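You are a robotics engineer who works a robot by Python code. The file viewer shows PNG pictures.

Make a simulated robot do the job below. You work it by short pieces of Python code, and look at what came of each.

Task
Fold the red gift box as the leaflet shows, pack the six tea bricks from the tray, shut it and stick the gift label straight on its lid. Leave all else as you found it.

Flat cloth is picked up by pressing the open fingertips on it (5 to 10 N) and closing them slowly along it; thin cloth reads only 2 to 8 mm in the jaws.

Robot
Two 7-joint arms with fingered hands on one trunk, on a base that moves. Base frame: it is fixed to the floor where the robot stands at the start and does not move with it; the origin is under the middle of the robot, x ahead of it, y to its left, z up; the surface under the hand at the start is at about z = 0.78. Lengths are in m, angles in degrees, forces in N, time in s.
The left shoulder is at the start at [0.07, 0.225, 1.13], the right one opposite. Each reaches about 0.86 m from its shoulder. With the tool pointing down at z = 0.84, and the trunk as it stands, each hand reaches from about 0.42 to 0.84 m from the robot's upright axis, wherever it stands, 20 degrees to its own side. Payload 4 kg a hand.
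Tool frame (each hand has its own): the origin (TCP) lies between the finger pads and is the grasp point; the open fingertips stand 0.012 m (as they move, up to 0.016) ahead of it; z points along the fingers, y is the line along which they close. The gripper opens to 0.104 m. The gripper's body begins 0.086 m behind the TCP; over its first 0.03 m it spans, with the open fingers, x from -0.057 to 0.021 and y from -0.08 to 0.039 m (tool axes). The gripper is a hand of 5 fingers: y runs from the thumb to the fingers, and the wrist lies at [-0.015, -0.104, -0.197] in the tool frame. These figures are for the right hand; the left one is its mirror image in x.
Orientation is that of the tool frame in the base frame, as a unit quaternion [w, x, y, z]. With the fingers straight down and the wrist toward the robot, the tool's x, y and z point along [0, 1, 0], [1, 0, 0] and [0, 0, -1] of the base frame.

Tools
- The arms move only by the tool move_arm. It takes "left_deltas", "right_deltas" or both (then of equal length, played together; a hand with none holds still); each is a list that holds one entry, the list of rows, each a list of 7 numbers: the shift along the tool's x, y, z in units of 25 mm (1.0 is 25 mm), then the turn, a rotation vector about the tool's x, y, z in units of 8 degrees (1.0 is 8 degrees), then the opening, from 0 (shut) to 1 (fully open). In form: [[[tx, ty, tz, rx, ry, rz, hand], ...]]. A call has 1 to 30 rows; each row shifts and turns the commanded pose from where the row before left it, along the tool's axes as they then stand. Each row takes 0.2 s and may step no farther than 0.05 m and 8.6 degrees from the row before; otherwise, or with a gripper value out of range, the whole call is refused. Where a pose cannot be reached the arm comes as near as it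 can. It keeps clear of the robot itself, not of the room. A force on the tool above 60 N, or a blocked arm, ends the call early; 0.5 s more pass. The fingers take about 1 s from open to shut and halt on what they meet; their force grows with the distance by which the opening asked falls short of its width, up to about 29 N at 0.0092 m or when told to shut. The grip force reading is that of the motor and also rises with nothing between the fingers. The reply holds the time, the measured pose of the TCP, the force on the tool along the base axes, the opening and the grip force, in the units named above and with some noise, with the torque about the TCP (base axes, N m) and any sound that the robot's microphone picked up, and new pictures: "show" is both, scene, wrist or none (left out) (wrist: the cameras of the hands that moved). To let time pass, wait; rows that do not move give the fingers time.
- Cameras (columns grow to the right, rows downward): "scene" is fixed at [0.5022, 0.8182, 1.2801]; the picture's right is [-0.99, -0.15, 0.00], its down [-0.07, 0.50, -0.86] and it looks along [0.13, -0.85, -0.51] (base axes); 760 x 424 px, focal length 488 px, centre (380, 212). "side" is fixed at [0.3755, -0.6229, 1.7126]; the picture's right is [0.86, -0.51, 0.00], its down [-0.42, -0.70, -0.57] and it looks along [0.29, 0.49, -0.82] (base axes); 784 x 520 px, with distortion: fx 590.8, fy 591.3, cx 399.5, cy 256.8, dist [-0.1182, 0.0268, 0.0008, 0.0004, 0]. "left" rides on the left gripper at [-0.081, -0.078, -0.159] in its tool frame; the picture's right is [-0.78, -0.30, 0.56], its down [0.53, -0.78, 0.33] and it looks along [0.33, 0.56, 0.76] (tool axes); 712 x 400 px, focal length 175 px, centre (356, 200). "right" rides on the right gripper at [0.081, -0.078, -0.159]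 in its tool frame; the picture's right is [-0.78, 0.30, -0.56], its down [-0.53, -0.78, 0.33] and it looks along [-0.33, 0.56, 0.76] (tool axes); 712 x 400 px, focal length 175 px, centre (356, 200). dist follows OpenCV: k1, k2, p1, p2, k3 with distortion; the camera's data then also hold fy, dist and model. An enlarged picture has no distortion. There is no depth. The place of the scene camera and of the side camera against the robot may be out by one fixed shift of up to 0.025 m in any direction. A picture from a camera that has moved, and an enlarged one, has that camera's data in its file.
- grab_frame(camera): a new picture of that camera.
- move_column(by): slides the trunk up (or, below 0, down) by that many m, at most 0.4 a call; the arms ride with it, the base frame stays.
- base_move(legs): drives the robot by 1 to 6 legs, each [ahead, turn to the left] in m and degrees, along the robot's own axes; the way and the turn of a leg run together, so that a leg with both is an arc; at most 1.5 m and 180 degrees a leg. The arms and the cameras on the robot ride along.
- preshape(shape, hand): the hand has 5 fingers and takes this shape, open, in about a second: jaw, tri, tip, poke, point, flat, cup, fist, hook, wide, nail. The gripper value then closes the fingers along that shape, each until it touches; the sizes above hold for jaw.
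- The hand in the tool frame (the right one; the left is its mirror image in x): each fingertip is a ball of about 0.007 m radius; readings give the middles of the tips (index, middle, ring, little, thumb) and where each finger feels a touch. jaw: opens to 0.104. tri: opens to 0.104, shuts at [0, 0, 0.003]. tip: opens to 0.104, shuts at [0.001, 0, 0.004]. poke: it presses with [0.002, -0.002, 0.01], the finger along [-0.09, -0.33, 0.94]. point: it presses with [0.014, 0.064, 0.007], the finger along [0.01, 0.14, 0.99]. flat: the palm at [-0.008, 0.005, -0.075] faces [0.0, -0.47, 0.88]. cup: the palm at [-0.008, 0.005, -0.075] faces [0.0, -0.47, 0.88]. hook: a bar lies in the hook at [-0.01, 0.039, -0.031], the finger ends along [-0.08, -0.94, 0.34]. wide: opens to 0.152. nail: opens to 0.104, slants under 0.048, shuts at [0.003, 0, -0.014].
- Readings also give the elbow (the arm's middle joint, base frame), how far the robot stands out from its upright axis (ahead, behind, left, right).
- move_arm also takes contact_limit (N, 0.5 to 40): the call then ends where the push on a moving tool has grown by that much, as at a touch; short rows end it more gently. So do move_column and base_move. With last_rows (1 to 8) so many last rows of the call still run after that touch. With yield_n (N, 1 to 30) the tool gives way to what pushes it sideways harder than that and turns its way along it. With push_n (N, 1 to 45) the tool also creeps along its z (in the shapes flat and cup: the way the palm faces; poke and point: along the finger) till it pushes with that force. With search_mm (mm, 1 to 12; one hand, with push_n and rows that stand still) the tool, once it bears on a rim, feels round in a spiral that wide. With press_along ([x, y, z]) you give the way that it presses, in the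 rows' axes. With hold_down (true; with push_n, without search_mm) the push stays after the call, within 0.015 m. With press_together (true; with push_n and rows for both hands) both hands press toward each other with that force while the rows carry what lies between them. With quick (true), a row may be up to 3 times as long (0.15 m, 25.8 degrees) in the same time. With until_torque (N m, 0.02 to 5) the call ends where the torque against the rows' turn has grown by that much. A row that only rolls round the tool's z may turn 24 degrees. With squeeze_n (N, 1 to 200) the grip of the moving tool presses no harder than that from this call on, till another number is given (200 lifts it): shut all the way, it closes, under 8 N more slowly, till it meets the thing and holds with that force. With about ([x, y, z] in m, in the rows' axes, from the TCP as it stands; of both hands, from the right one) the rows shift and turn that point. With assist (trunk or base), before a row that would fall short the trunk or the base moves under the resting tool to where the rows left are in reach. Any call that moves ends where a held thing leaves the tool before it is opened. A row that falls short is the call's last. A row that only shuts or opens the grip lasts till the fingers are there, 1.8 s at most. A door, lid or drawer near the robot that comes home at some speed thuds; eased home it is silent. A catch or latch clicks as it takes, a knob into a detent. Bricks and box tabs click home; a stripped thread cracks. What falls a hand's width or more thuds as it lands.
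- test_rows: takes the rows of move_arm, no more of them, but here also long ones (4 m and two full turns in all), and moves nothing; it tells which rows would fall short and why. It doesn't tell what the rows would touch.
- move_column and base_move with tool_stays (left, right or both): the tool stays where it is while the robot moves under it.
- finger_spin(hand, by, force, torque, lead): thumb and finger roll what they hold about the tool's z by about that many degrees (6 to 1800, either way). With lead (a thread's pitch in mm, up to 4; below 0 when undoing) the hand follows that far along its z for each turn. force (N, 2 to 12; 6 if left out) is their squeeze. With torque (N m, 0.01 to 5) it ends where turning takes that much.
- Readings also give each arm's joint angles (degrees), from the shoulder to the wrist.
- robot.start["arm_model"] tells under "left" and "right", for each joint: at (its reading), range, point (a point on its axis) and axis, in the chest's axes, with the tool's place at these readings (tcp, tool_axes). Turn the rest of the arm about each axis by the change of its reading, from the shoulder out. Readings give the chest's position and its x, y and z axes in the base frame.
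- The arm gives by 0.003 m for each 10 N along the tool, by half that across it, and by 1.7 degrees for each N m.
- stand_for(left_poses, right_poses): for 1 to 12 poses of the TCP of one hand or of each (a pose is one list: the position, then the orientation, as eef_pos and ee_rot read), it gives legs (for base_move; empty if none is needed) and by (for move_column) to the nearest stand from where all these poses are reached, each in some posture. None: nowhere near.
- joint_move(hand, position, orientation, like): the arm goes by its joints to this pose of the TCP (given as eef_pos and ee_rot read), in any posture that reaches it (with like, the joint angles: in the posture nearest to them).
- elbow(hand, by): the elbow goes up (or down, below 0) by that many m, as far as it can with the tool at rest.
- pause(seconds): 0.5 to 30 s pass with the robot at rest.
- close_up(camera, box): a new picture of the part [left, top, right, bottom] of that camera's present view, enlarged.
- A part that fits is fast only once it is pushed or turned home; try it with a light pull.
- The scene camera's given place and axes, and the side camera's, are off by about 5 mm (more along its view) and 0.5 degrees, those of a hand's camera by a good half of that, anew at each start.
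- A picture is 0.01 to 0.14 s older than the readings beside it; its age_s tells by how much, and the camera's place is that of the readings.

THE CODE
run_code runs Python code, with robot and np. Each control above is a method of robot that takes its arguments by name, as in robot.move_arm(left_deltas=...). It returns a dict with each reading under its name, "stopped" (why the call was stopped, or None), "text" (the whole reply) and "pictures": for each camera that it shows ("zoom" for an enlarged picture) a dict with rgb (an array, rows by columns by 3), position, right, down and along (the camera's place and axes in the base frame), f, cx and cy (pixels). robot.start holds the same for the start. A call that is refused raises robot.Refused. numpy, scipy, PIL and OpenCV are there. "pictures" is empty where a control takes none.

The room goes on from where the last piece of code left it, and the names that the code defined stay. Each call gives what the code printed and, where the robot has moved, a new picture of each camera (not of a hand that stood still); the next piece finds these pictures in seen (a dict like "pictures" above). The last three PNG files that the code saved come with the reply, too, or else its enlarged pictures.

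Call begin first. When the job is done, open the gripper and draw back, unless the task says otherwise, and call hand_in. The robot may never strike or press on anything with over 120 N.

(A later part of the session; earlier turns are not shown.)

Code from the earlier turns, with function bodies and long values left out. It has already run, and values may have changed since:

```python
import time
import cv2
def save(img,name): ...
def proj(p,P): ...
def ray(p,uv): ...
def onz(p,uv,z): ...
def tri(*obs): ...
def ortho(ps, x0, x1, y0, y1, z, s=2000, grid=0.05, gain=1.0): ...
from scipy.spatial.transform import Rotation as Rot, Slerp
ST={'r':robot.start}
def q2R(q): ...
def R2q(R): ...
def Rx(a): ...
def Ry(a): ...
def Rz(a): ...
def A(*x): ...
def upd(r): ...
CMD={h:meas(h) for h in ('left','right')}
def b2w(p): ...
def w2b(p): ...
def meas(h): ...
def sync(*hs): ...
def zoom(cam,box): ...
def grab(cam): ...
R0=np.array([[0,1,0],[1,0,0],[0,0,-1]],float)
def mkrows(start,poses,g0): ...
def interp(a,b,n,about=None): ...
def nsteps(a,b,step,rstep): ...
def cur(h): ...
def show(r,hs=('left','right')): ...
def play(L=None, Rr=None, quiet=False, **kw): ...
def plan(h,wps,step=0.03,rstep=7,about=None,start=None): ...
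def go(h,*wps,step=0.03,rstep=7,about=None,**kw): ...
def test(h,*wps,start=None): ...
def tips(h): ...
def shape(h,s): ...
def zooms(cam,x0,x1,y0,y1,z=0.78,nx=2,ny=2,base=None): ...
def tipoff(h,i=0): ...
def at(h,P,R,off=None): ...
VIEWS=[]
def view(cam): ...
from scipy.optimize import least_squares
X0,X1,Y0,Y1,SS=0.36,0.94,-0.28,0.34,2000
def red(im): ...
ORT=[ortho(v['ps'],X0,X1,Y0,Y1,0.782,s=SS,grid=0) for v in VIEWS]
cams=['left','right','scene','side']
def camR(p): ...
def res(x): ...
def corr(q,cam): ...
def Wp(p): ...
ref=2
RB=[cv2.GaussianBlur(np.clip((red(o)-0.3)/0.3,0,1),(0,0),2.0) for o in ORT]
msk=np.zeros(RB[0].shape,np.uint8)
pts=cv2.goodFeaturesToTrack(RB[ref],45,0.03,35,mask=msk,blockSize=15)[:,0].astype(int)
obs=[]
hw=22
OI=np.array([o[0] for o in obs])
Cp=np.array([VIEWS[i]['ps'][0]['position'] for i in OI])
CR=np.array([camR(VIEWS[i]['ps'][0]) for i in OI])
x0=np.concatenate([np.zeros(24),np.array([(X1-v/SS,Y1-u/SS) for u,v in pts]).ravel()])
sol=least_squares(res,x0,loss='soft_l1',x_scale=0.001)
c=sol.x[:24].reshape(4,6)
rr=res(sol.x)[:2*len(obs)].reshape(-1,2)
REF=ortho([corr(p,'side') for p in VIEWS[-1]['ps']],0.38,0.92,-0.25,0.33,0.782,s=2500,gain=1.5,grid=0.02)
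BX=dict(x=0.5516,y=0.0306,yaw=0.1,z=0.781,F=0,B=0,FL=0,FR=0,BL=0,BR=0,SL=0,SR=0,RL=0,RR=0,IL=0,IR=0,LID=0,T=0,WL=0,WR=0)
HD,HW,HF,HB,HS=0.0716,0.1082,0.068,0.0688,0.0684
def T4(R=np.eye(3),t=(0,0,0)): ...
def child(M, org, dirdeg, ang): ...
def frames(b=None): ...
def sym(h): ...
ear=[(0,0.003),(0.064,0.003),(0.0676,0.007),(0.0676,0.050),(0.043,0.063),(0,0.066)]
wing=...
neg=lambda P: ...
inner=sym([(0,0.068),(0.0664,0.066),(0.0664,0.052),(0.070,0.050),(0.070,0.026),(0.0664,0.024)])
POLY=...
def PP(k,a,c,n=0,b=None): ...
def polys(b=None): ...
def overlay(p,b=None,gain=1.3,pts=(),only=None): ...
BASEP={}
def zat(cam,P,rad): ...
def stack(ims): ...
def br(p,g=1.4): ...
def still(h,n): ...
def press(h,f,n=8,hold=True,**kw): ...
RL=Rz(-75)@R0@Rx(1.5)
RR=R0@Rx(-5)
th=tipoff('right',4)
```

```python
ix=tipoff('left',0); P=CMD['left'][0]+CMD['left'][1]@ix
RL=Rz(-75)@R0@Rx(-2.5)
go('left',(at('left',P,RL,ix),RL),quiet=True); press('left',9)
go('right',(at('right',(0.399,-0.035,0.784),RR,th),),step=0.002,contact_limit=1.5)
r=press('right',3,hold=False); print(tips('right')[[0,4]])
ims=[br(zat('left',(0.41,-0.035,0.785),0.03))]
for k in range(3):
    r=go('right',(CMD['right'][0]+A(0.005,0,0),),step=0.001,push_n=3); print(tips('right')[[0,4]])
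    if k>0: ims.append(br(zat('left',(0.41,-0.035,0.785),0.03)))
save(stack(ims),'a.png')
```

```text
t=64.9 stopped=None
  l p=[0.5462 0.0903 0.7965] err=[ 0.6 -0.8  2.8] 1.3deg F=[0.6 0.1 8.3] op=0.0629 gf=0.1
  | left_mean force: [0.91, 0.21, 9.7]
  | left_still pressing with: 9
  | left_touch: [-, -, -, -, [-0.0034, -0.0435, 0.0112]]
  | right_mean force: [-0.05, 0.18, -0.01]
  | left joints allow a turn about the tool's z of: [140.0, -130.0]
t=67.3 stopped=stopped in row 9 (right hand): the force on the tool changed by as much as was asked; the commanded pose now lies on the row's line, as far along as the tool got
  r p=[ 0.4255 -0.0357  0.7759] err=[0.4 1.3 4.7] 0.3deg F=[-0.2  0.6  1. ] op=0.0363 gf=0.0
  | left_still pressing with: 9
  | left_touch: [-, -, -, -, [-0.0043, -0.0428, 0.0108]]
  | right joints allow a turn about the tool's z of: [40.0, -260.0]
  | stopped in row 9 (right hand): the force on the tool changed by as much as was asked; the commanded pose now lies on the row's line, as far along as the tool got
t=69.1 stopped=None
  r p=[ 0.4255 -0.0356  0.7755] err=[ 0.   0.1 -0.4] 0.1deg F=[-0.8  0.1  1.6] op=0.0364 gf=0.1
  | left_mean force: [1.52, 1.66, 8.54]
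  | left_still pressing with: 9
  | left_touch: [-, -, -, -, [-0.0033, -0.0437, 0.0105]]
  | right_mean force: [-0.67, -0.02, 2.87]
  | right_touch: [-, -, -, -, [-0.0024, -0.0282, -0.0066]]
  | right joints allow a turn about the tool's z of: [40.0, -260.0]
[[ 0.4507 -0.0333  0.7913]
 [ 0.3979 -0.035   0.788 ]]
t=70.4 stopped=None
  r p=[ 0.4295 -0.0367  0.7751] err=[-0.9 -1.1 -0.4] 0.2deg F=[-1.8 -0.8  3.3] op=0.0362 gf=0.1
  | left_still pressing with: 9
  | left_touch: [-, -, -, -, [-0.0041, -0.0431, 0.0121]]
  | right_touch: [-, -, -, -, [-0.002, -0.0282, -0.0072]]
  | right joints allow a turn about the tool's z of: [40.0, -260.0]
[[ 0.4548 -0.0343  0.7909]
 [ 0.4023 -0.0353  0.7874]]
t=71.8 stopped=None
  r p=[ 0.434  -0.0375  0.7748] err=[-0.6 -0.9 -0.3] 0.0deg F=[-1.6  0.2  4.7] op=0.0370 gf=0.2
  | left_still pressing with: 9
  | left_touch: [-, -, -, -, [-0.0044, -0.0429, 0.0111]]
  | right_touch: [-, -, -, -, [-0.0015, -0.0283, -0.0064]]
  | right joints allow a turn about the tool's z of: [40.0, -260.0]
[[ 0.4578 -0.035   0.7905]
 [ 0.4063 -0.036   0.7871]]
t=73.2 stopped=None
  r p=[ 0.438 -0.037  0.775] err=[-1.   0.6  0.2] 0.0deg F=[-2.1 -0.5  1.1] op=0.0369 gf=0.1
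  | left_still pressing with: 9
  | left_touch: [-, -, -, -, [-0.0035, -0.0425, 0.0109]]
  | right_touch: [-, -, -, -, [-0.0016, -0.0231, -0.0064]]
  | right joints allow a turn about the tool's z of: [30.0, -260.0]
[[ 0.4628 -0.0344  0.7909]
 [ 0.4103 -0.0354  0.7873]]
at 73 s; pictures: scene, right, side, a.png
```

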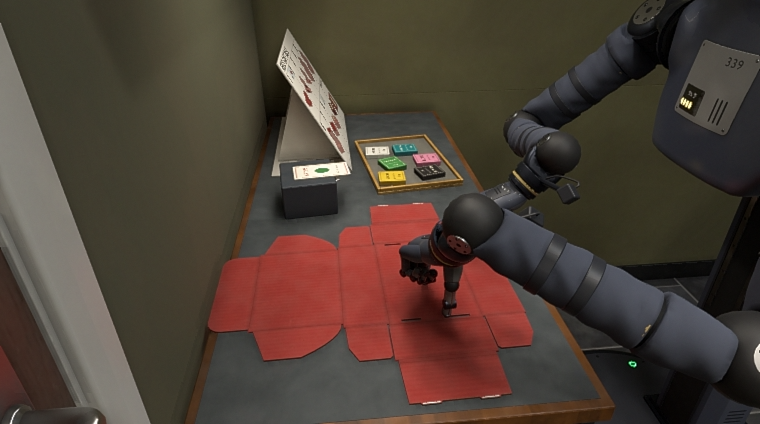

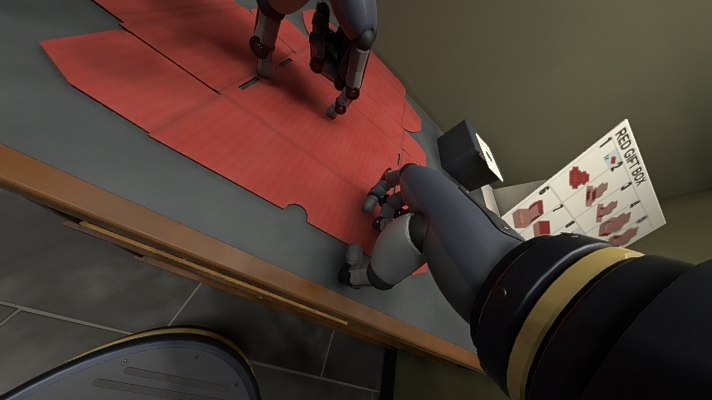

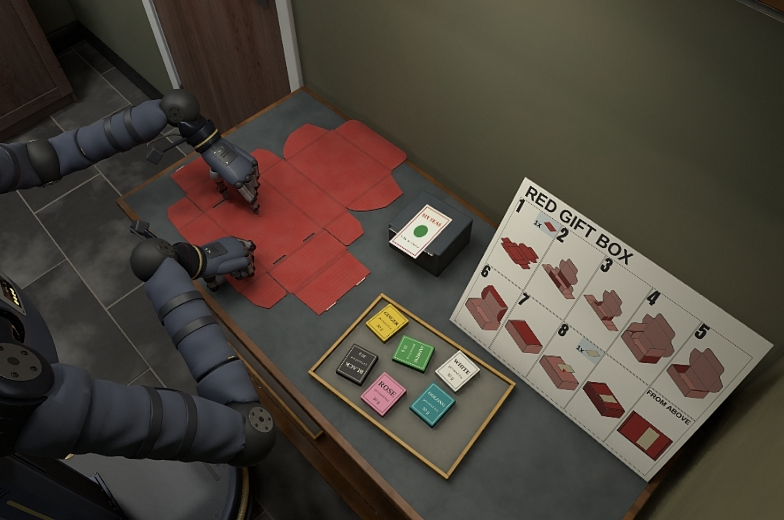

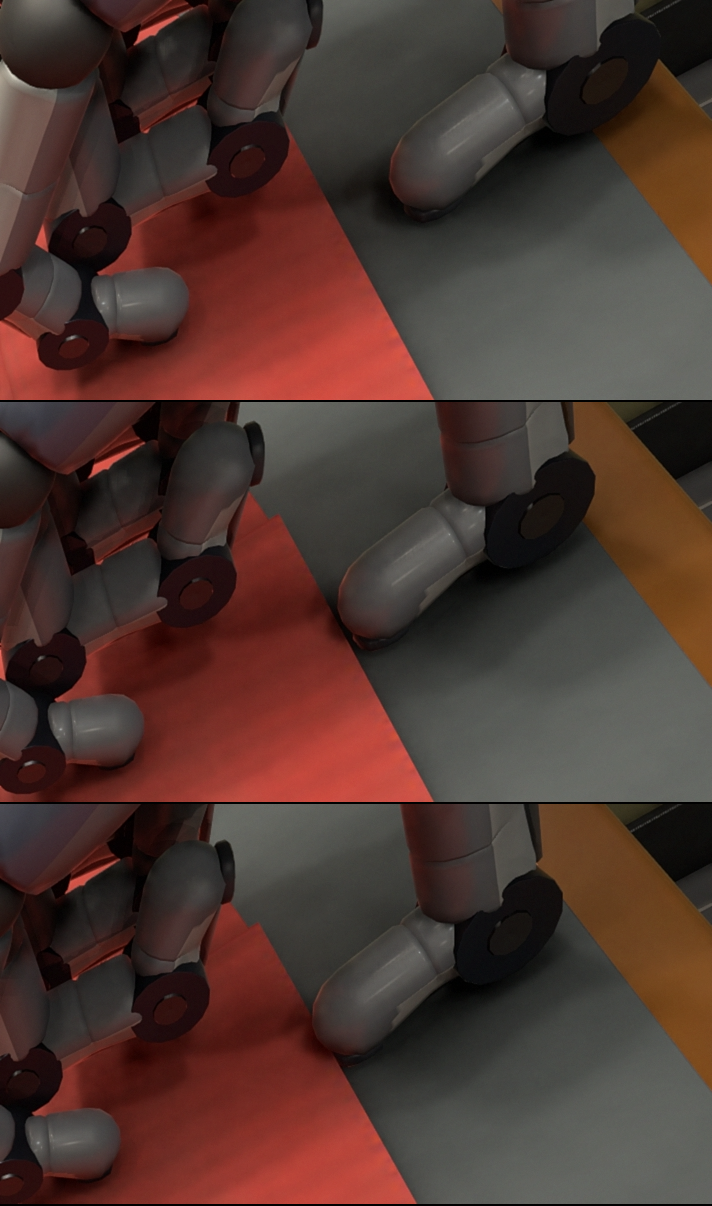

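```python
def touch(h):
    t=ST['r'].get(h+'_touch')
    return t
print(touch('left'))
go('right',(CMD['right'][0]+A(-0.008,0,0.006),),quiet=True)
sync('left')
go('left',(CMD['left'][0]+A(0,0,0.012),),quiet=True)
RL=Rz(-80)@R0@Rx(-0.3)
go('left',(A(0.555,0.05,0.808),RL),quiet=True)
go('left',(A(0.555,0.05,0.788),),step=0.002,contact_limit=2,quiet=True)
press('left',10); print(tips('left')[[0,4]], np.degrees(np.arcsin(meas('left')[1][2,1])))
save(overlay(zat('side',(0.62,0.03,0.78),0.22)),'a.png')
```

```text
[None, None, None, None, [-0.0035, -0.0425, 0.0109]]
t=77.1 stopped=stopped in row 6 (left hand): the force on the tool changed by as much as was asked; the commanded pose now lies on the row's line, as far along as the tool got
  l p=[0.5542 0.0492 0.7939] err=[-0.8 -0.8  5.9] 0.7deg F=[-0.6  0.2  0.3] op=0.0612 gf=0.0
  | left joints allow a turn about the tool's z of: [130.0, -130.0]
  | stopped in row 6 (left hand): the force on the tool changed by as much as was asked; the commanded pose now lies on the row's line, as far along as the tool got
t=79.0 stopped=None
  l p=[0.5548 0.0502 0.7948] err=[0.6 1.  0.9] 0.5deg F=[ 0.  -0.4  9.5] op=0.0631 gf=0.1
  | left_mean force: [0.14, -0.12, 8.8]
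  | left_still pressing with: 10
  | left_touch: [-, -, -, -, [-0.0042, -0.0442, 0.0114]]
  | right_mean force: [0.01, 0.15, -0.05]
  | left joints allow a turn about the tool's z of: [130.0, -130.0]
[[0.562  0.0117 0.7909]
 [0.548  0.0898 0.7909]] 0.4011040619059601
at 79 s; pictures: scene, right, left, side, a.png
```

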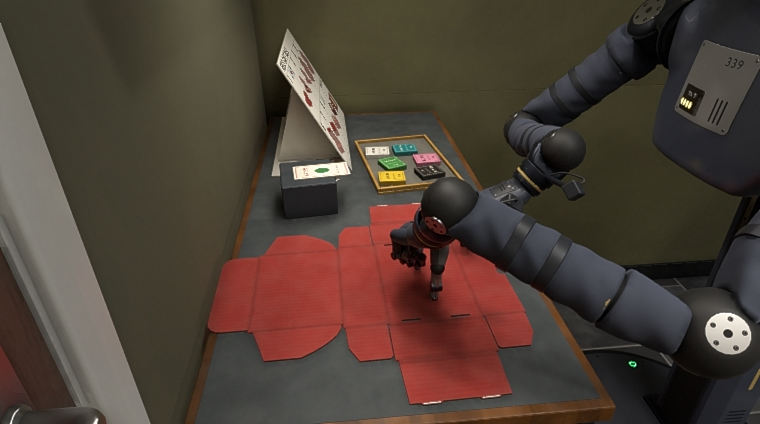

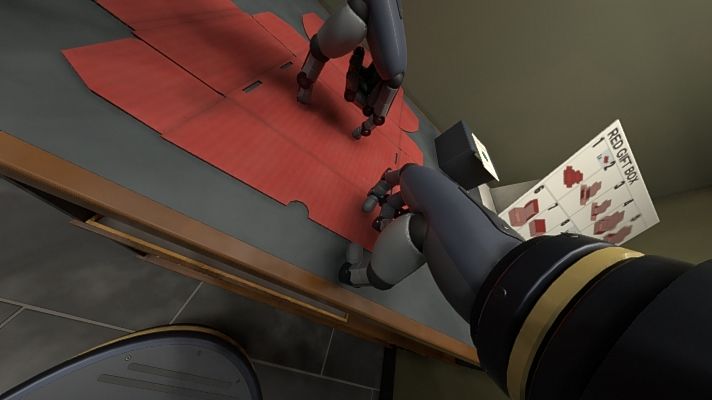

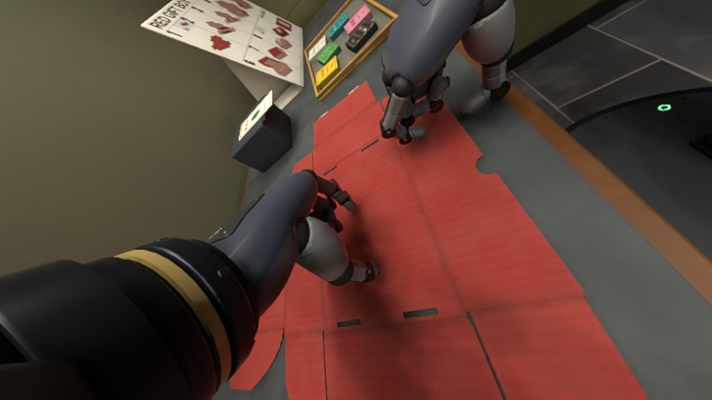

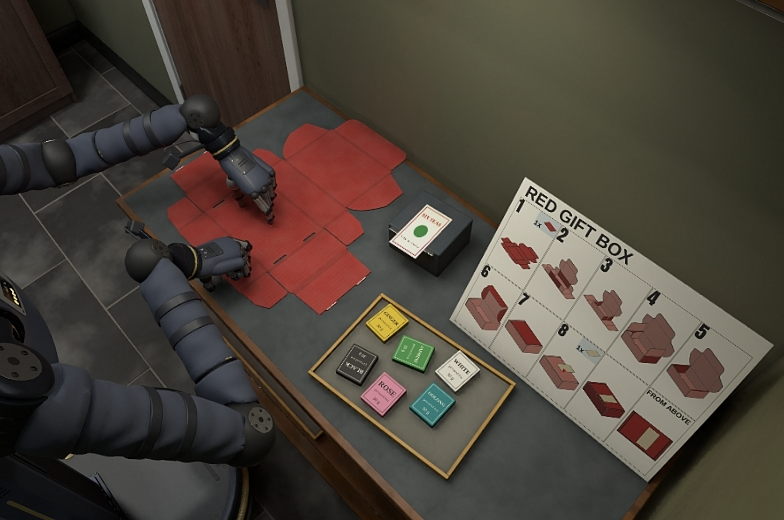

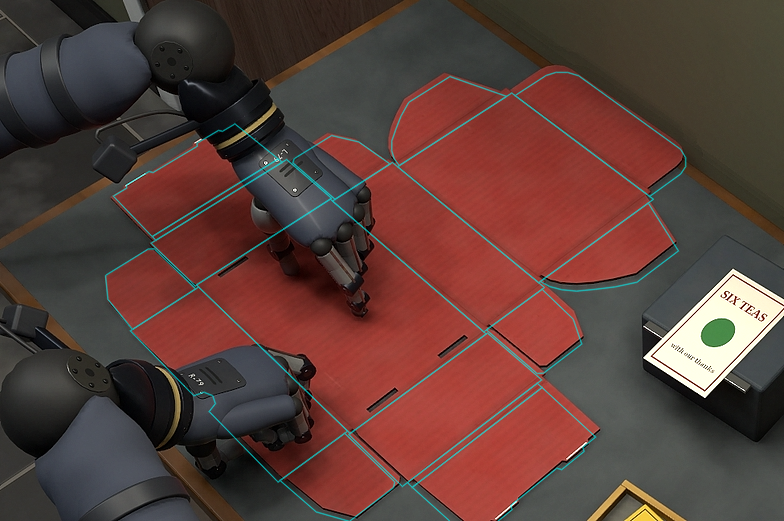

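```python
from scipy.optimize import minimize
from scipy.ndimage import map_coordinates
from matplotlib.path import Path as MP
```

```text
Traceback (most recent call last):
  File "code17", line 4, in <module>
    from matplotlib.path import Path as MP
ModuleNotFoundError: No module named 'matplotlib'
at 79 s; pictures: none, as the robot has not moved
```

```python
from scipy.optimize import minimize
from scipy.ndimage import map_coordinates
SAMP={}
for k,P in POLY.items():
    S=[];P=np.array(P)
    for a,b in zip(P,np.roll(P,-1,0)):
        L=np.linalg.norm(b-a); n=max(1,int(L/0.005))
        for t in (np.arange(n)+0.5)/n: S.append([*(a+(b-a)*t),*((b-a)/L)])
    SAMP[k]=np.array(S)
def inpoly(P,q):
    P=np.array(P);x,y=q[:,0],q[:,1];ins=np.zeros(len(q),bool)
    for (x1,y1),(x2,y2) in zip(P,np.roll(P,-1,0)):
        if y1==y2: continue
        ins^=((y1>y)!=(y2>y))&(x<(x2-x1)*(y-y1)/(y2-y1)+x1)
    return ins
def samples(M,keys):
    P=[];D=[]
    for k in keys:
        S=SAMP[k];P.append(S[:,:2]@M[k][:3,:2].T+M[k][:3,3]);D.append(S[:,2:]@M[k][:3,:2].T)
    return np.vstack(P),np.vstack(D)
def visible(M,P,o):
    vis=np.ones(len(P),bool)
    for k in POLY:
        Mi=np.linalg.inv(M[k]);a=P@Mi[:3,:3].T+Mi[:3,3];c=Mi[:3,:3]@o+Mi[:3,3]
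        m=(a[:,2]*c[2]<0)&(np.abs(a[:,2])>0.0015)
        if m.any():
            t=a[m,2]/(a[m,2]-c[2]);q=a[m,:2]+(c[:2]-a[m,:2])*t[:,None]
            idx=np.where(m)[0];vis[idx[inpoly(POLY[k],q)]]=False
    return vis
def prep(p,sig):
    key=('g',sig)
    if key not in p:
        f=p['rgb'].astype(np.float32);rd=red(p['rgb']); lum=np.log(f[...,0]+12)
        near=cv2.dilate((rd>0.5).astype(np.uint8),np.ones((7,7))).astype(np.float32)
        G=[]
        for ch,w in ((rd,1.0),(lum,1.5)):
            g=cv2.GaussianBlur(ch,(0,0),sig);G.append((w*cv2.Sobel(g,cv2.CV_32F,1,0)/8*sig*near,w*cv2.Sobel(g,cv2.CV_32F,0,1)/8*sig*near))
        p[key]=G
    return p[key]
KIDS={'F':['F','FL','FR'],'B':['B','BL','BR','LID','T','WL','WR'],'LID':['LID','T','WL','WR'],'SL':['SL','RL','IL'],'SR':['SR','RR','IR'],'RL':['RL','IL'],'RR':['RR','IR']}
def score(b,ps,sig,keys,vis=None):
    M=frames(b);P,D=samples(M,keys);s=0
    for i,p in enumerate(ps):
        v=visible(M,P,p['position']) if vis is None else vis[i]
        v=v&((P-p['position'])@p['along']>0.03)
        uv=proj(p,P[v]);t=proj(p,P[v]+D[v]*0.002)-uv;ln=np.linalg.norm(t,axis=1)+1e-9;n=np.stack([-t[:,1],t[:,0]],1)/ln[:,None]
        e=0
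        for gx,gy in prep(p,sig):
            a=map_coordinates(gx,[uv[:,1],uv[:,0]],order=1);c=map_coordinates(gy,[uv[:,1],uv[:,0]],order=1)
            e=e+np.maximum(np.abs(a*n[:,0]+c*n[:,1])-0.7*np.abs(a*n[:,1]-c*n[:,0]),0)
        s+=np.sum(np.tanh(e/0.25)*np.minimum(ln/(np.median(ln)+1e-9),1)) if len(ln) else 0
    return s
def fit(ps,names,sigs=(6,3,1.5),b=None,keys=None):
    b=b if b is not None else BX; keys=keys or list(POLY)
    sc=np.array([0.001 if n in 'xyz' else (0.3 if n in('yaw','pitch','roll') else 1.0) for n in names])
    for sig in sigs:
        M=frames(b);P,_=samples(M,keys);vis=[visible(M,P,p['position']) for p in ps];x0=np.array([b[n] for n in names],float)
        f=lambda d:-score({**b,**dict(zip(names,x0+d*sc))},ps,sig,keys,vis)
        r=minimize(f,np.zeros(len(names)),method='Nelder-Mead',options=dict(initial_simplex=np.vstack([np.zeros(len(names)),np.eye(len(names))*sig*0.6]),xatol=0.1,fatol=0.05,maxfev=60*len(names)))
        b.update({n:float(v) for n,v in zip(names,x0+r.x*sc)})
    print({n:round(b[n],4 if n in 'xyz' else 1) for n in names})
def scan(ps,name,lo,hi,step=1.5,sig=2.5,keys=None):
    keys=keys or KIDS.get(name,[name]);xs=np.arange(lo,hi+0.01,step)
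    sc=np.array([score({**BX,name:x},ps,sig,keys) for x in xs]);BX[name]=float(xs[sc.argmax()]);return BX[name]
def look(cams=('side','scene','left','right'),rad=0.19,c=None):
    c=A(BX['x']+0.02,BX['y'],0.81) if c is None else c
    return [zat(k,c,rad) for k in cams]
def tile(ims,w=620):
    ims=[cv2.resize(i,(w,int(i.shape[0]*w/i.shape[1])),interpolation=cv2.INTER_AREA) for i in ims]
    rows=[]
    for i in range(0,len(ims),2):
        pr=ims[i:i+2];h=max(a.shape[0] for a in pr)
        rows.append(np.hstack([np.pad(a,((0,h-a.shape[0]),(0,2),(0,0))) for a in pr]))
    return stack(rows)
t0=time.time();ps=look();fit(ps,['x','y','yaw']);print(time.time()-t0)
save(tile([overlay(p) for p in ps]),'a.png')
```

```text
code18:9: RuntimeWarning: invalid value encountered in divide
  for t in (np.arange(n)+0.5)/n: S.append([*(a+(b-a)*t),*((b-a)/L)])
{'x': 0.5516, 'y': 0.0306, 'yaw': 0.1}
7.128427982330322
at 79 s; pictures: a.png
```

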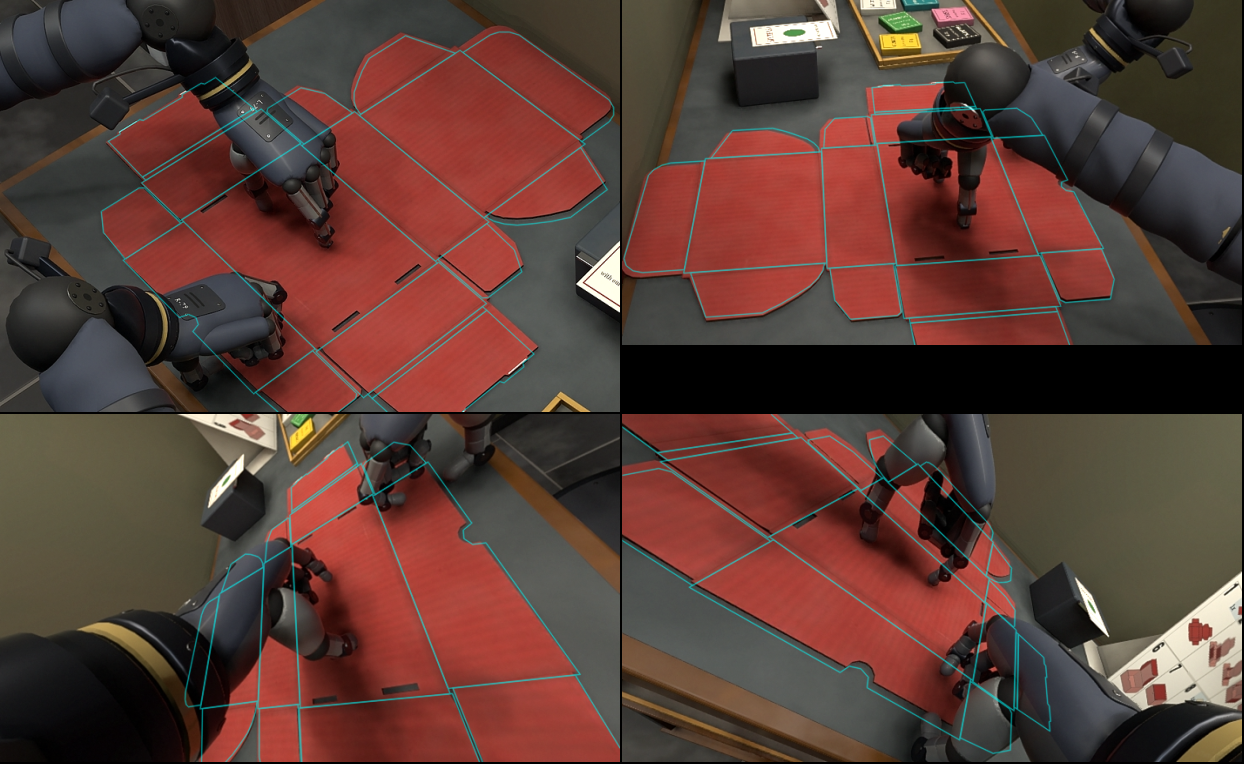

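```python
for k in SAMP: SAMP[k]=SAMP[k][~np.isnan(SAMP[k]).any(1)]
t0=time.time();fit(ps,['x','y','yaw']);print(time.time()-t0)
sync('left')
go('left',(CMD['left'][0]+A(0,0,0.008),),quiet=True)
RL=Rz(-80)@R0@Rx(0.8)
go('left',(A(0.555,0.05,0.802),RL),quiet=True)
go('left',(A(0.555,0.05,0.788),),step=0.002,contact_limit=2,quiet=True)
press('left',12); print(tips('left')[[0,4]], np.degrees(np.arcsin(meas('left')[1][2,1])))
E=PP('F',HF,0.045); print(E)
go('right',(at('right',(E[0]-0.013,E[1],0.793),RR,th),RR),quiet=True)
go('right',(at('right',(E[0]-0.013,E[1],0.784),RR,th),),step=0.002,contact_limit=1.5,quiet=True)
r=press('right',3,hold=False,n=5); print(tips('right')[[0,4]])
ims=[]
for k in range(4):
    r=go('right',(CMD['right'][0]+A(0.004,0,0),),step=0.001,push_n=3); print(tips('right')[[0,4]])
    if k>0: ims.append(br(zat('left',(0.415,E[1],0.785),0.02)))
    if b2w(r['right_force'])[0]<-7: break
save(stack(ims),'a.png')
```

```text
{'x': 0.5555, 'y': 0.0313, 'yaw': 1.3}
0.9619519710540771
t=81.2 stopped=stopped in row 3 (left hand): the force on the tool changed by as much as was asked; the commanded pose now lies on the row's line, as far along as the tool got
  l p=[0.5542 0.0485 0.7948] err=[-0.8 -1.5  6.8] 0.8deg F=[ 0.   0.  -0.2] op=0.0620 gf=0.1
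  | left_touch: [[-0.0024, 0.0423, 0.012], -, -, -, -]
  | left joints allow a turn about the tool's z of: [130.0, -130.0]
  | stopped in row 3 (left hand): the force on the tool changed by as much as was asked; the commanded pose now lies on the row's line, as far along as the tool got
t=83.3 stopped=None
  l p=[0.5556 0.05   0.7941] err=[ 1.4  1.5 -0.7] 0.4deg F=[-1.   0.7 13.5] op=0.0457 gf=4.7
  | left_mean force: [-0.64, -0.11, 10.71]
  | left_still pressing with: 12
  | left_touch: [[-0.0042, 0.0278, 0.0121], -, -, -, [-0.005, -0.0332, 0.0111]]
  | right_mean force: [0.04, -0.08, -0.19]
  | left joints allow a turn about the tool's z of: [130.0, -130.0]
[[0.5588 0.0234 0.791 ]
 [0.5493 0.0799 0.7911]] 0.15978030606356275
[ 0.417  -0.0169  0.781 ]
t=85.6 stopped=stopped in row 5 (right hand): the force on the tool changed by as much as was asked; the commanded pose now lies on the row's line, as far along as the tool got
  r p=[ 0.4311 -0.0177  0.7754] err=[1.1 1.2 4.2] 0.4deg F=[ 0.5 -0.4  0.9] op=0.0359 gf=0.1
  | left_still pressing with: 12
  | left_touch: [[-0.0033, 0.0352, 0.0118], -, -, -, [-0.0052, -0.04, 0.0114]]
  | right_touch: [-, -, -, -, [-0.001, -0.0278, -0.0064]]
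  | right joints allow a turn about the tool's z of: [40.0, -260.0]
  | stopped in row 5 (right hand): the force on the tool changed by as much as was asked; the commanded pose now lies on the row's line, as far along as the tool got
t=86.8 stopped=None
  r p=[ 0.4307 -0.0179  0.7749] err=[-0.4 -0.2 -0.5] 0.2deg F=[0.2 0.4 3. ] op=0.0362 gf=0.1
  | left_mean force: [-0.25, 1.01, 11.59]
  | left_still pressing with: 12
  | left_touch: [[-0.0039, 0.0357, 0.0121], -, -, -, [-0.0051, -0.0404, 0.0115]]
  | right_mean force: [-0.19, 0.24, 2.7]
  | right_touch: [-, -, -, -, [-0.0022, -0.0275, -0.0078]]
  | right joints allow a turn about the tool's z of: [40.0, -260.0]
[[ 0.4555 -0.0154  0.7909]
 [ 0.4035 -0.0161  0.7871]]
t=87.8 stopped=None
  r p=[ 0.4344 -0.0179  0.7756] err=[-0.3  0.   0.7] 0.2deg F=[-1.1  0.1  2.5] op=0.0362 gf=0.1
  | left_still pressing with: 12
  | left_touch: [[-0.0035, 0.0354, 0.0118], -, -, -, [-0.0052, -0.0401, 0.0106]]
  | right_touch: [-, -, -, -, [-0.0024, -0.0289, -0.0064]]
  | right joints allow a turn about the tool's z of: [40.0, -260.0]
[[ 0.4592 -0.0153  0.7915]
 [ 0.4061 -0.016   0.7886]]
t=88.8 stopped=None
  r p=[ 0.4389 -0.0182  0.7749] err=[ 0.5 -0.3 -0.7] 0.2deg F=[-1.2 -0.   4.3] op=0.0366 gf=0.0
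  | left_still pressing with: 12
  | left_touch: [[-0.003, 0.0354, 0.0112], -, -, -, [-0.0051, -0.0404, 0.011]]
  | right_touch: [-, -, -, -, [-0.002, -0.0291, -0.0083]]
  | right joints allow a turn about the tool's z of: [40.0, -260.0]
[[ 0.4624 -0.0166  0.7913]
 [ 0.4105 -0.0163  0.7878]]
t=90.2 stopped=None
  r p=[ 0.4395 -0.0172  0.7748] err=[-3.4  1.  -0.1] 0.1deg F=[-7.8 -0.4  3.1] op=0.0374 gf=0.1
  | left_still pressing with: 12
  | left_touch: [[-0.0029, 0.0348, 0.0108], -, -, -, [-0.0037, -0.0402, 0.0114]]
  | right_touch: [-, -, -, -, [-0.0018, -0.024, -0.0063]]
  | right joints allow a turn about the tool's z of: [40.0, -260.0]
[[ 0.4631 -0.0156  0.7911]
 [ 0.4104 -0.0164  0.7875]]
at 90 s; pictures: scene, right, left, side, a.png
```

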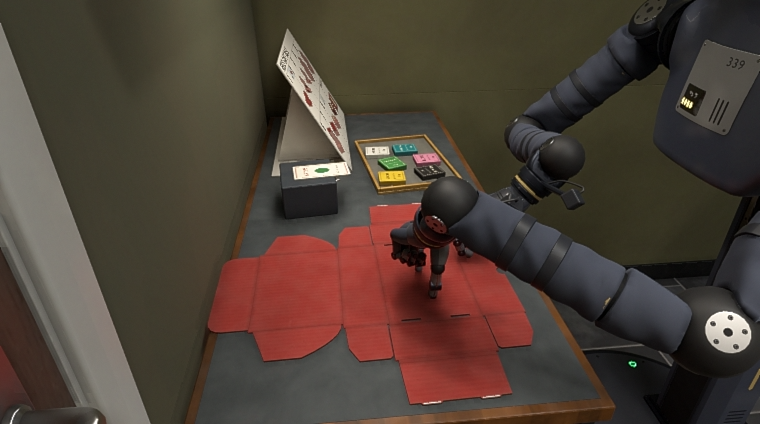

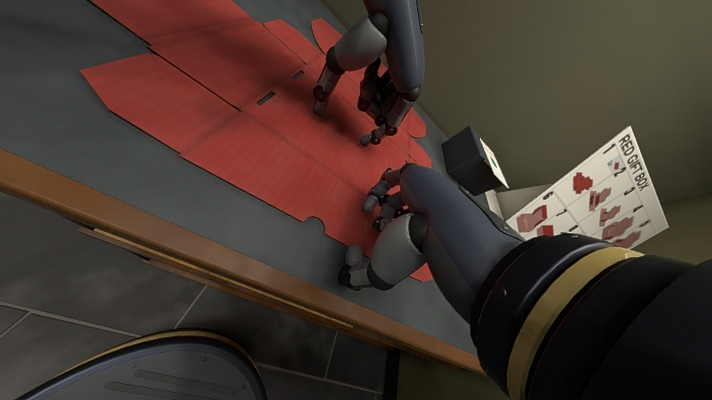

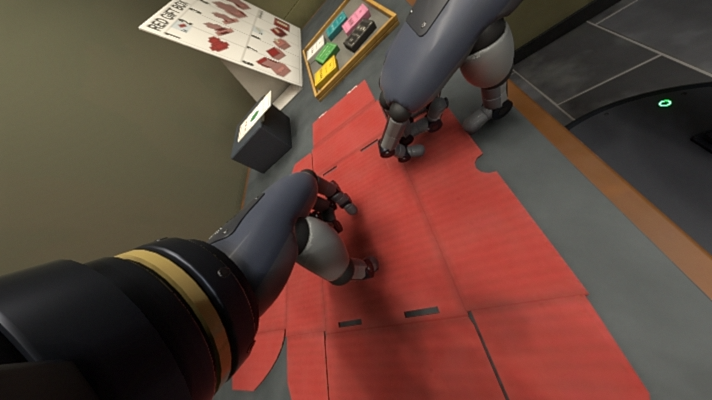

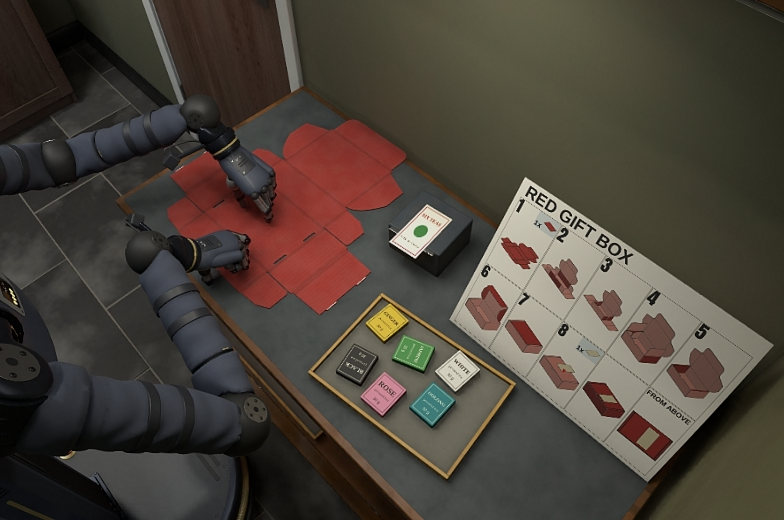

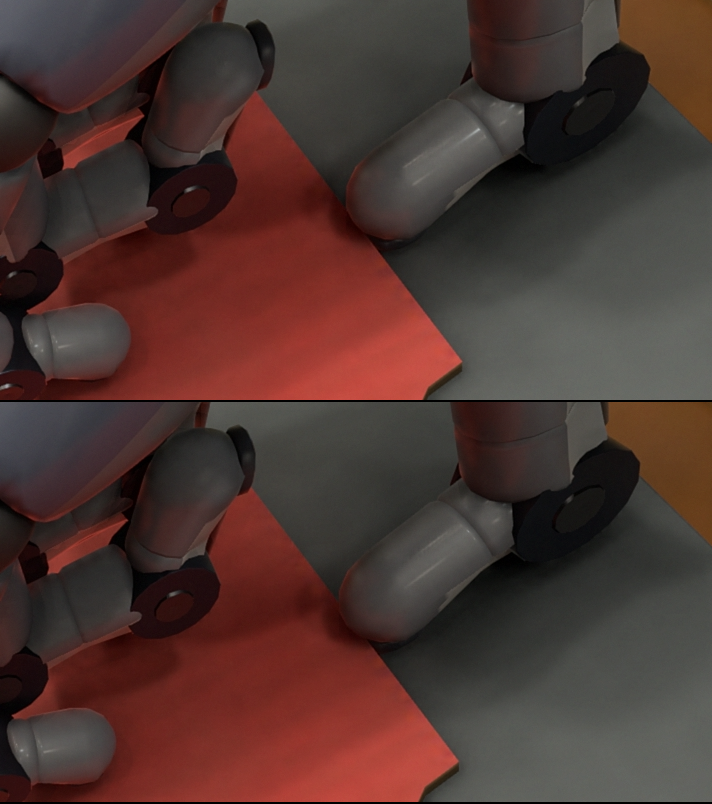

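```python
def hinge(k,b=None):
    M=frames(b)[k]; return M[:3,3].copy(),-M[:3,1].copy()   # point, axis (positive = fold up)
def arc(h,o,ax,ang,n,rot=1.0,off=None,shrink=0,start=None):
    p,R,g=start or cur(h); off=np.zeros(3) if off is None else off
    c=p+R@off; d=c-o; rad=d-ax*(d@ax); out=[]
    for i in range(1,n+1):
        t=i/n;Q=Rot.from_rotvec(ax*np.radians(ang*t)).as_matrix();Ri=Rot.from_rotvec(ax*np.radians(ang*t*rot)).as_matrix()@R
        ci=o+Q@(d-rad/np.linalg.norm(rad)*shrink*t); out.append((ci-Ri@off,Ri,g))
    return out
def run(h,ps,**kw): return play(ps if h=='left' else None,ps if h=='right' else None,**kw)
o,ax=hinge('F'); print(o,ax)
ims=[]
for a in (5,7,8):
    r=run('right',arc('right',o,ax,a,5)); ims.append(br(zat('left',(0.42,E[1],0.795),0.03)))
save(stack(ims),'a.png')
```

```text
[0.4839 0.0296 0.781 ] [-0.0233  0.9997 -0.    ]
t=91.7 stopped=None
  r p=[ 0.4414 -0.0181  0.7781] err=[ 2.2 -1.  -0.7] 0.5deg F=[-4.5  0.2 -0.8] op=0.0364 gf=0.1
  | left_still pressing with: 12
  | left_touch: [[-0.0032, 0.0392, 0.0109], -, -, -, [-0.0034, -0.0412, 0.0116]]
  | right_touch: [-, -, -, -, [-0.0021, -0.0206, -0.0069]]
  | right joints allow a turn about the tool's z of: [20.0, -250.0]
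t=93.1 stopped=None
  r p=[ 0.4442 -0.0183  0.7835] err=[ 5.  -1.1 -0.9] 0.5deg F=[-0.4 -0.   0.7] op=0.0364 gf=0.1
  | left_still pressing with: 12
  | left_touch: [[-0.0036, 0.0389, 0.0115], -, -, -, [-0.0037, -0.0409, 0.0106]]
  | right joints allow a turn about the tool's z of: [20.0, -210.0]
t=94.3 stopped=None
  r p=[ 0.4451 -0.0189  0.7903] err=[ 4.9 -1.7 -0.4] 0.6deg F=[-0.3  0.3  0.2] op=0.0364 gf=0.1
  | left_still pressing with: 12
  | left_touch: [[-0.0033, 0.0386, 0.0104], -, -, -, [-0.0039, -0.0413, 0.0111]]
  | right joints allow a turn about the tool's z of: [90.0, -200.0]
at 94 s; pictures: scene, right, side, a.png
```

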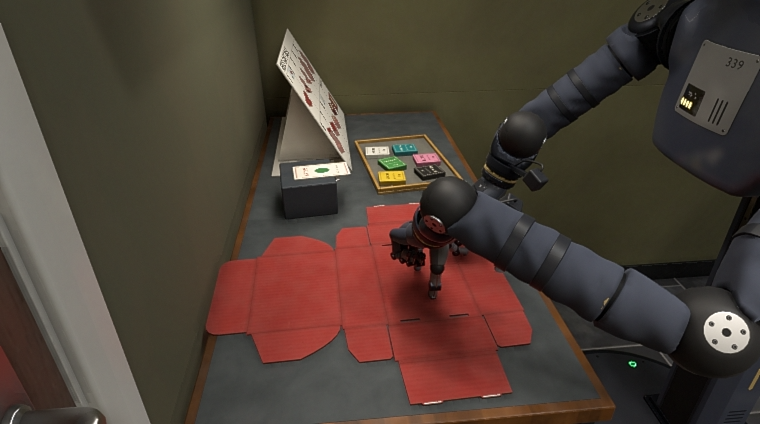

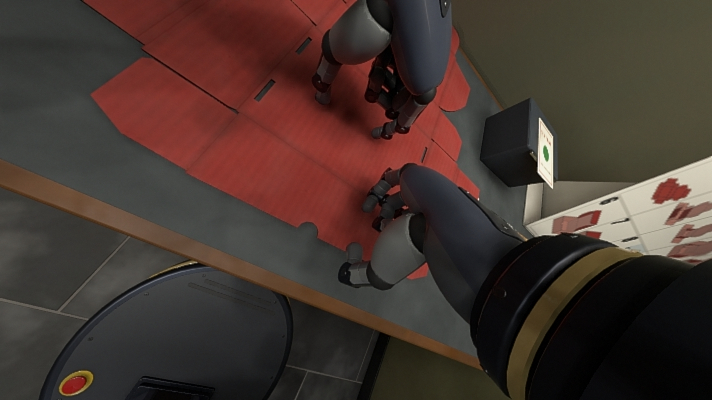

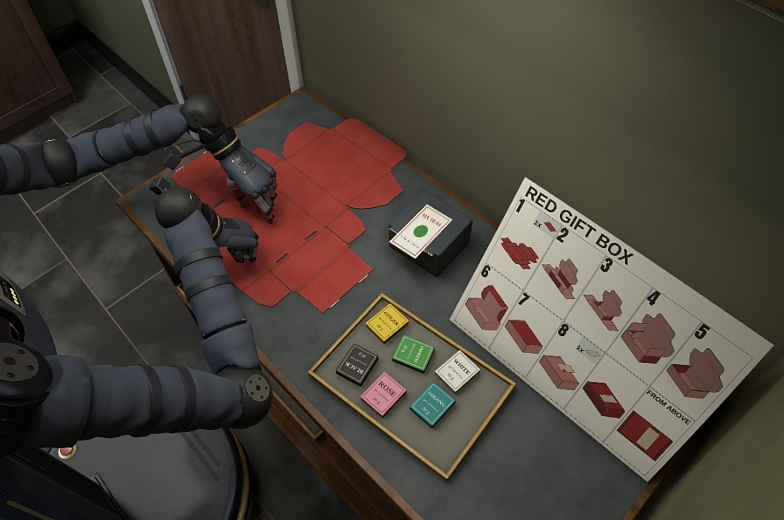

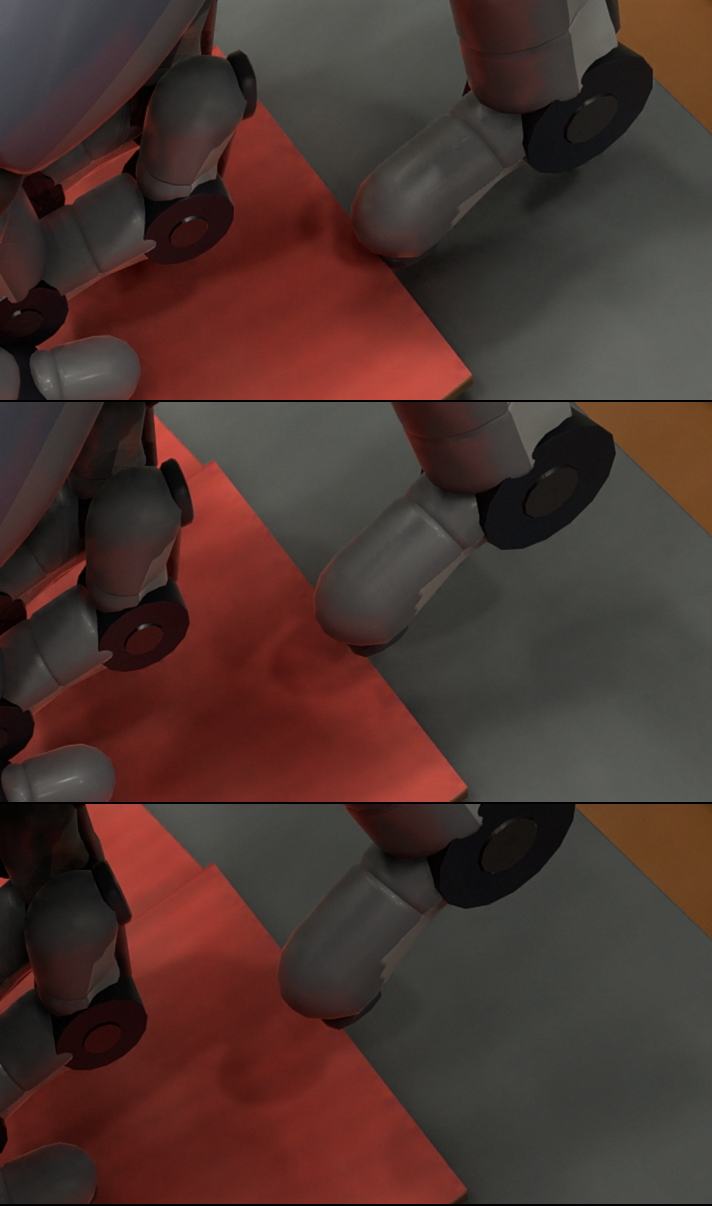

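```python
sync('right')
ps=look(); fit(ps,['x','y','yaw']); fit(ps,['x','y','yaw','F','FL','FR'],sigs=(3,1.5))
a=zat('scene',PP('FL',0.03,0.04),0.04); b=zat('scene',PP('T',0.06,0.06),0.04)
save(tile([overlay(p) for p in ps]+[overlay(a),overlay(b)]),'a.png')
```

```text
{'x': 0.5587, 'y': 0.0297, 'yaw': 2.4}
{'x': 0.5585, 'y': 0.0297, 'yaw': 2.5, 'F': 0.3, 'FL': 5.9, 'FR': 1.8}
at 94 s; pictures: a.png
```

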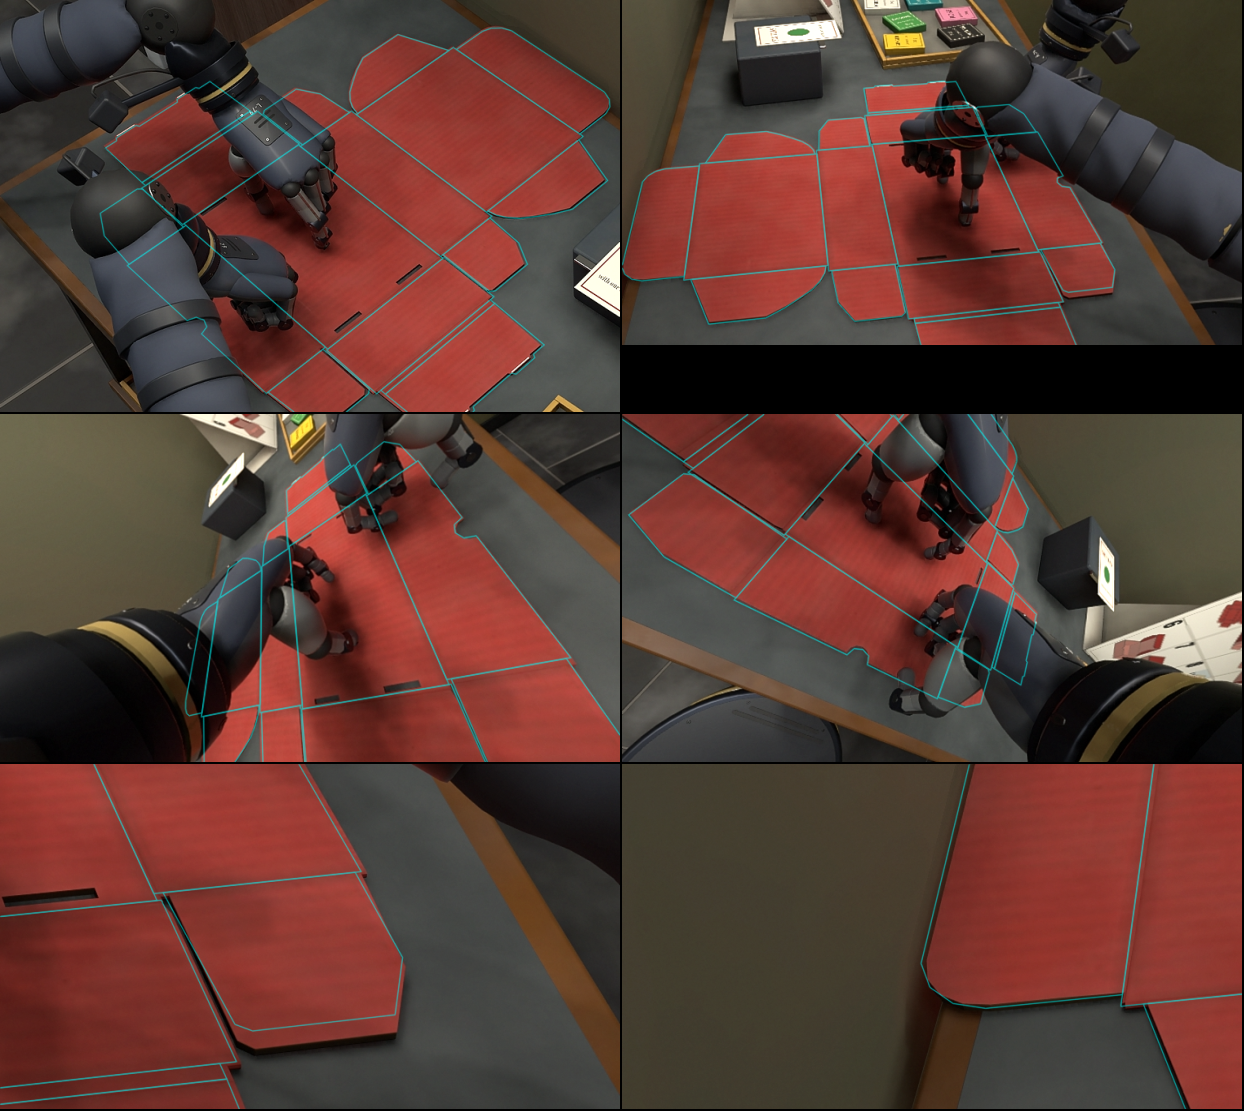

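```python
BX.update(F=0,FL=0,FR=0)
go('right',(CMD['right'][0]+A(-0.01,-0.02,0.08),),(A(0.42,-0.20,0.93),R0),quiet=True)
def drag(h,x,y,yaw,f=6,step=0.008):
    sync(h);p,R,g=cur(h);c0=A(BX['x'],BX['y'],p[2]);c1=A(x,y,p[2]);dy=yaw-BX['yaw']
    n=max(2,int(np.ceil(np.linalg.norm(c1-c0)/step)),int(abs(dy)/2.5)+1);ps=[]
    for i in range(1,n+1):
        t=i/n;Q=Rz(dy*t);ps.append((c0+(c1-c0)*t+Q@(p-c0),Q@R,g))
    r=run(h,ps+[ps[-1]]*2,push_n=f,hold_down=True);BX.update(x=x,y=y,yaw=yaw);return r
drag('left',0.52,0.05,0)
ps=look(('side','scene')); fit(ps,['x','y','yaw'])
drag('left',0.468,0.18,0)
ps=look(('side','scene','right')); fit(ps,['x','y','yaw'])
save(tile([overlay(p) for p in ps[:2]]),'a.png')
```

```text
t=98.4 stopped=None
  l p=[0.5175 0.0684 0.7947] err=[-0.4 -1.3  0.6] 0.4deg F=[ 1.1 -1.2  4.9] op=0.0589 gf=0.8
  | left_mean force: [2.72, -1.01, 6.26]
  | left_still pressing with: 6
  | left_touch: [[-0.0033, 0.0427, 0.011], -, -, -, [-0.0022, -0.0409, 0.0111]]
  | right_mean force: [-0.27, 0.0, -0.29]
  | left joints allow a turn about the tool's z of: [140.0, -130.0]
{'x': 0.5648, 'y': 0.0377, 'yaw': -12.3}
t=103.5 stopped=None
  l p=[0.4165 0.2004 0.7949] err=[1.2 0.4 0.2] 0.4deg F=[ 0.5 -1.9  5.1] op=0.0637 gf=0.1
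  | left_mean force: [1.3, -1.55, 5.7]
  | left_still pressing with: 6
  | left_touch: [[-0.0004, 0.0421, 0.0108], -, -, -, -]
  | right_mean force: [0.07, -0.2, -0.13]
  | left joints allow a turn about the tool's z of: [180.0, -130.0]
{'x': 0.4587, 'y': 0.1789, 'yaw': 3.3}
at 104 s; pictures: scene, right, left, side, a.png
```

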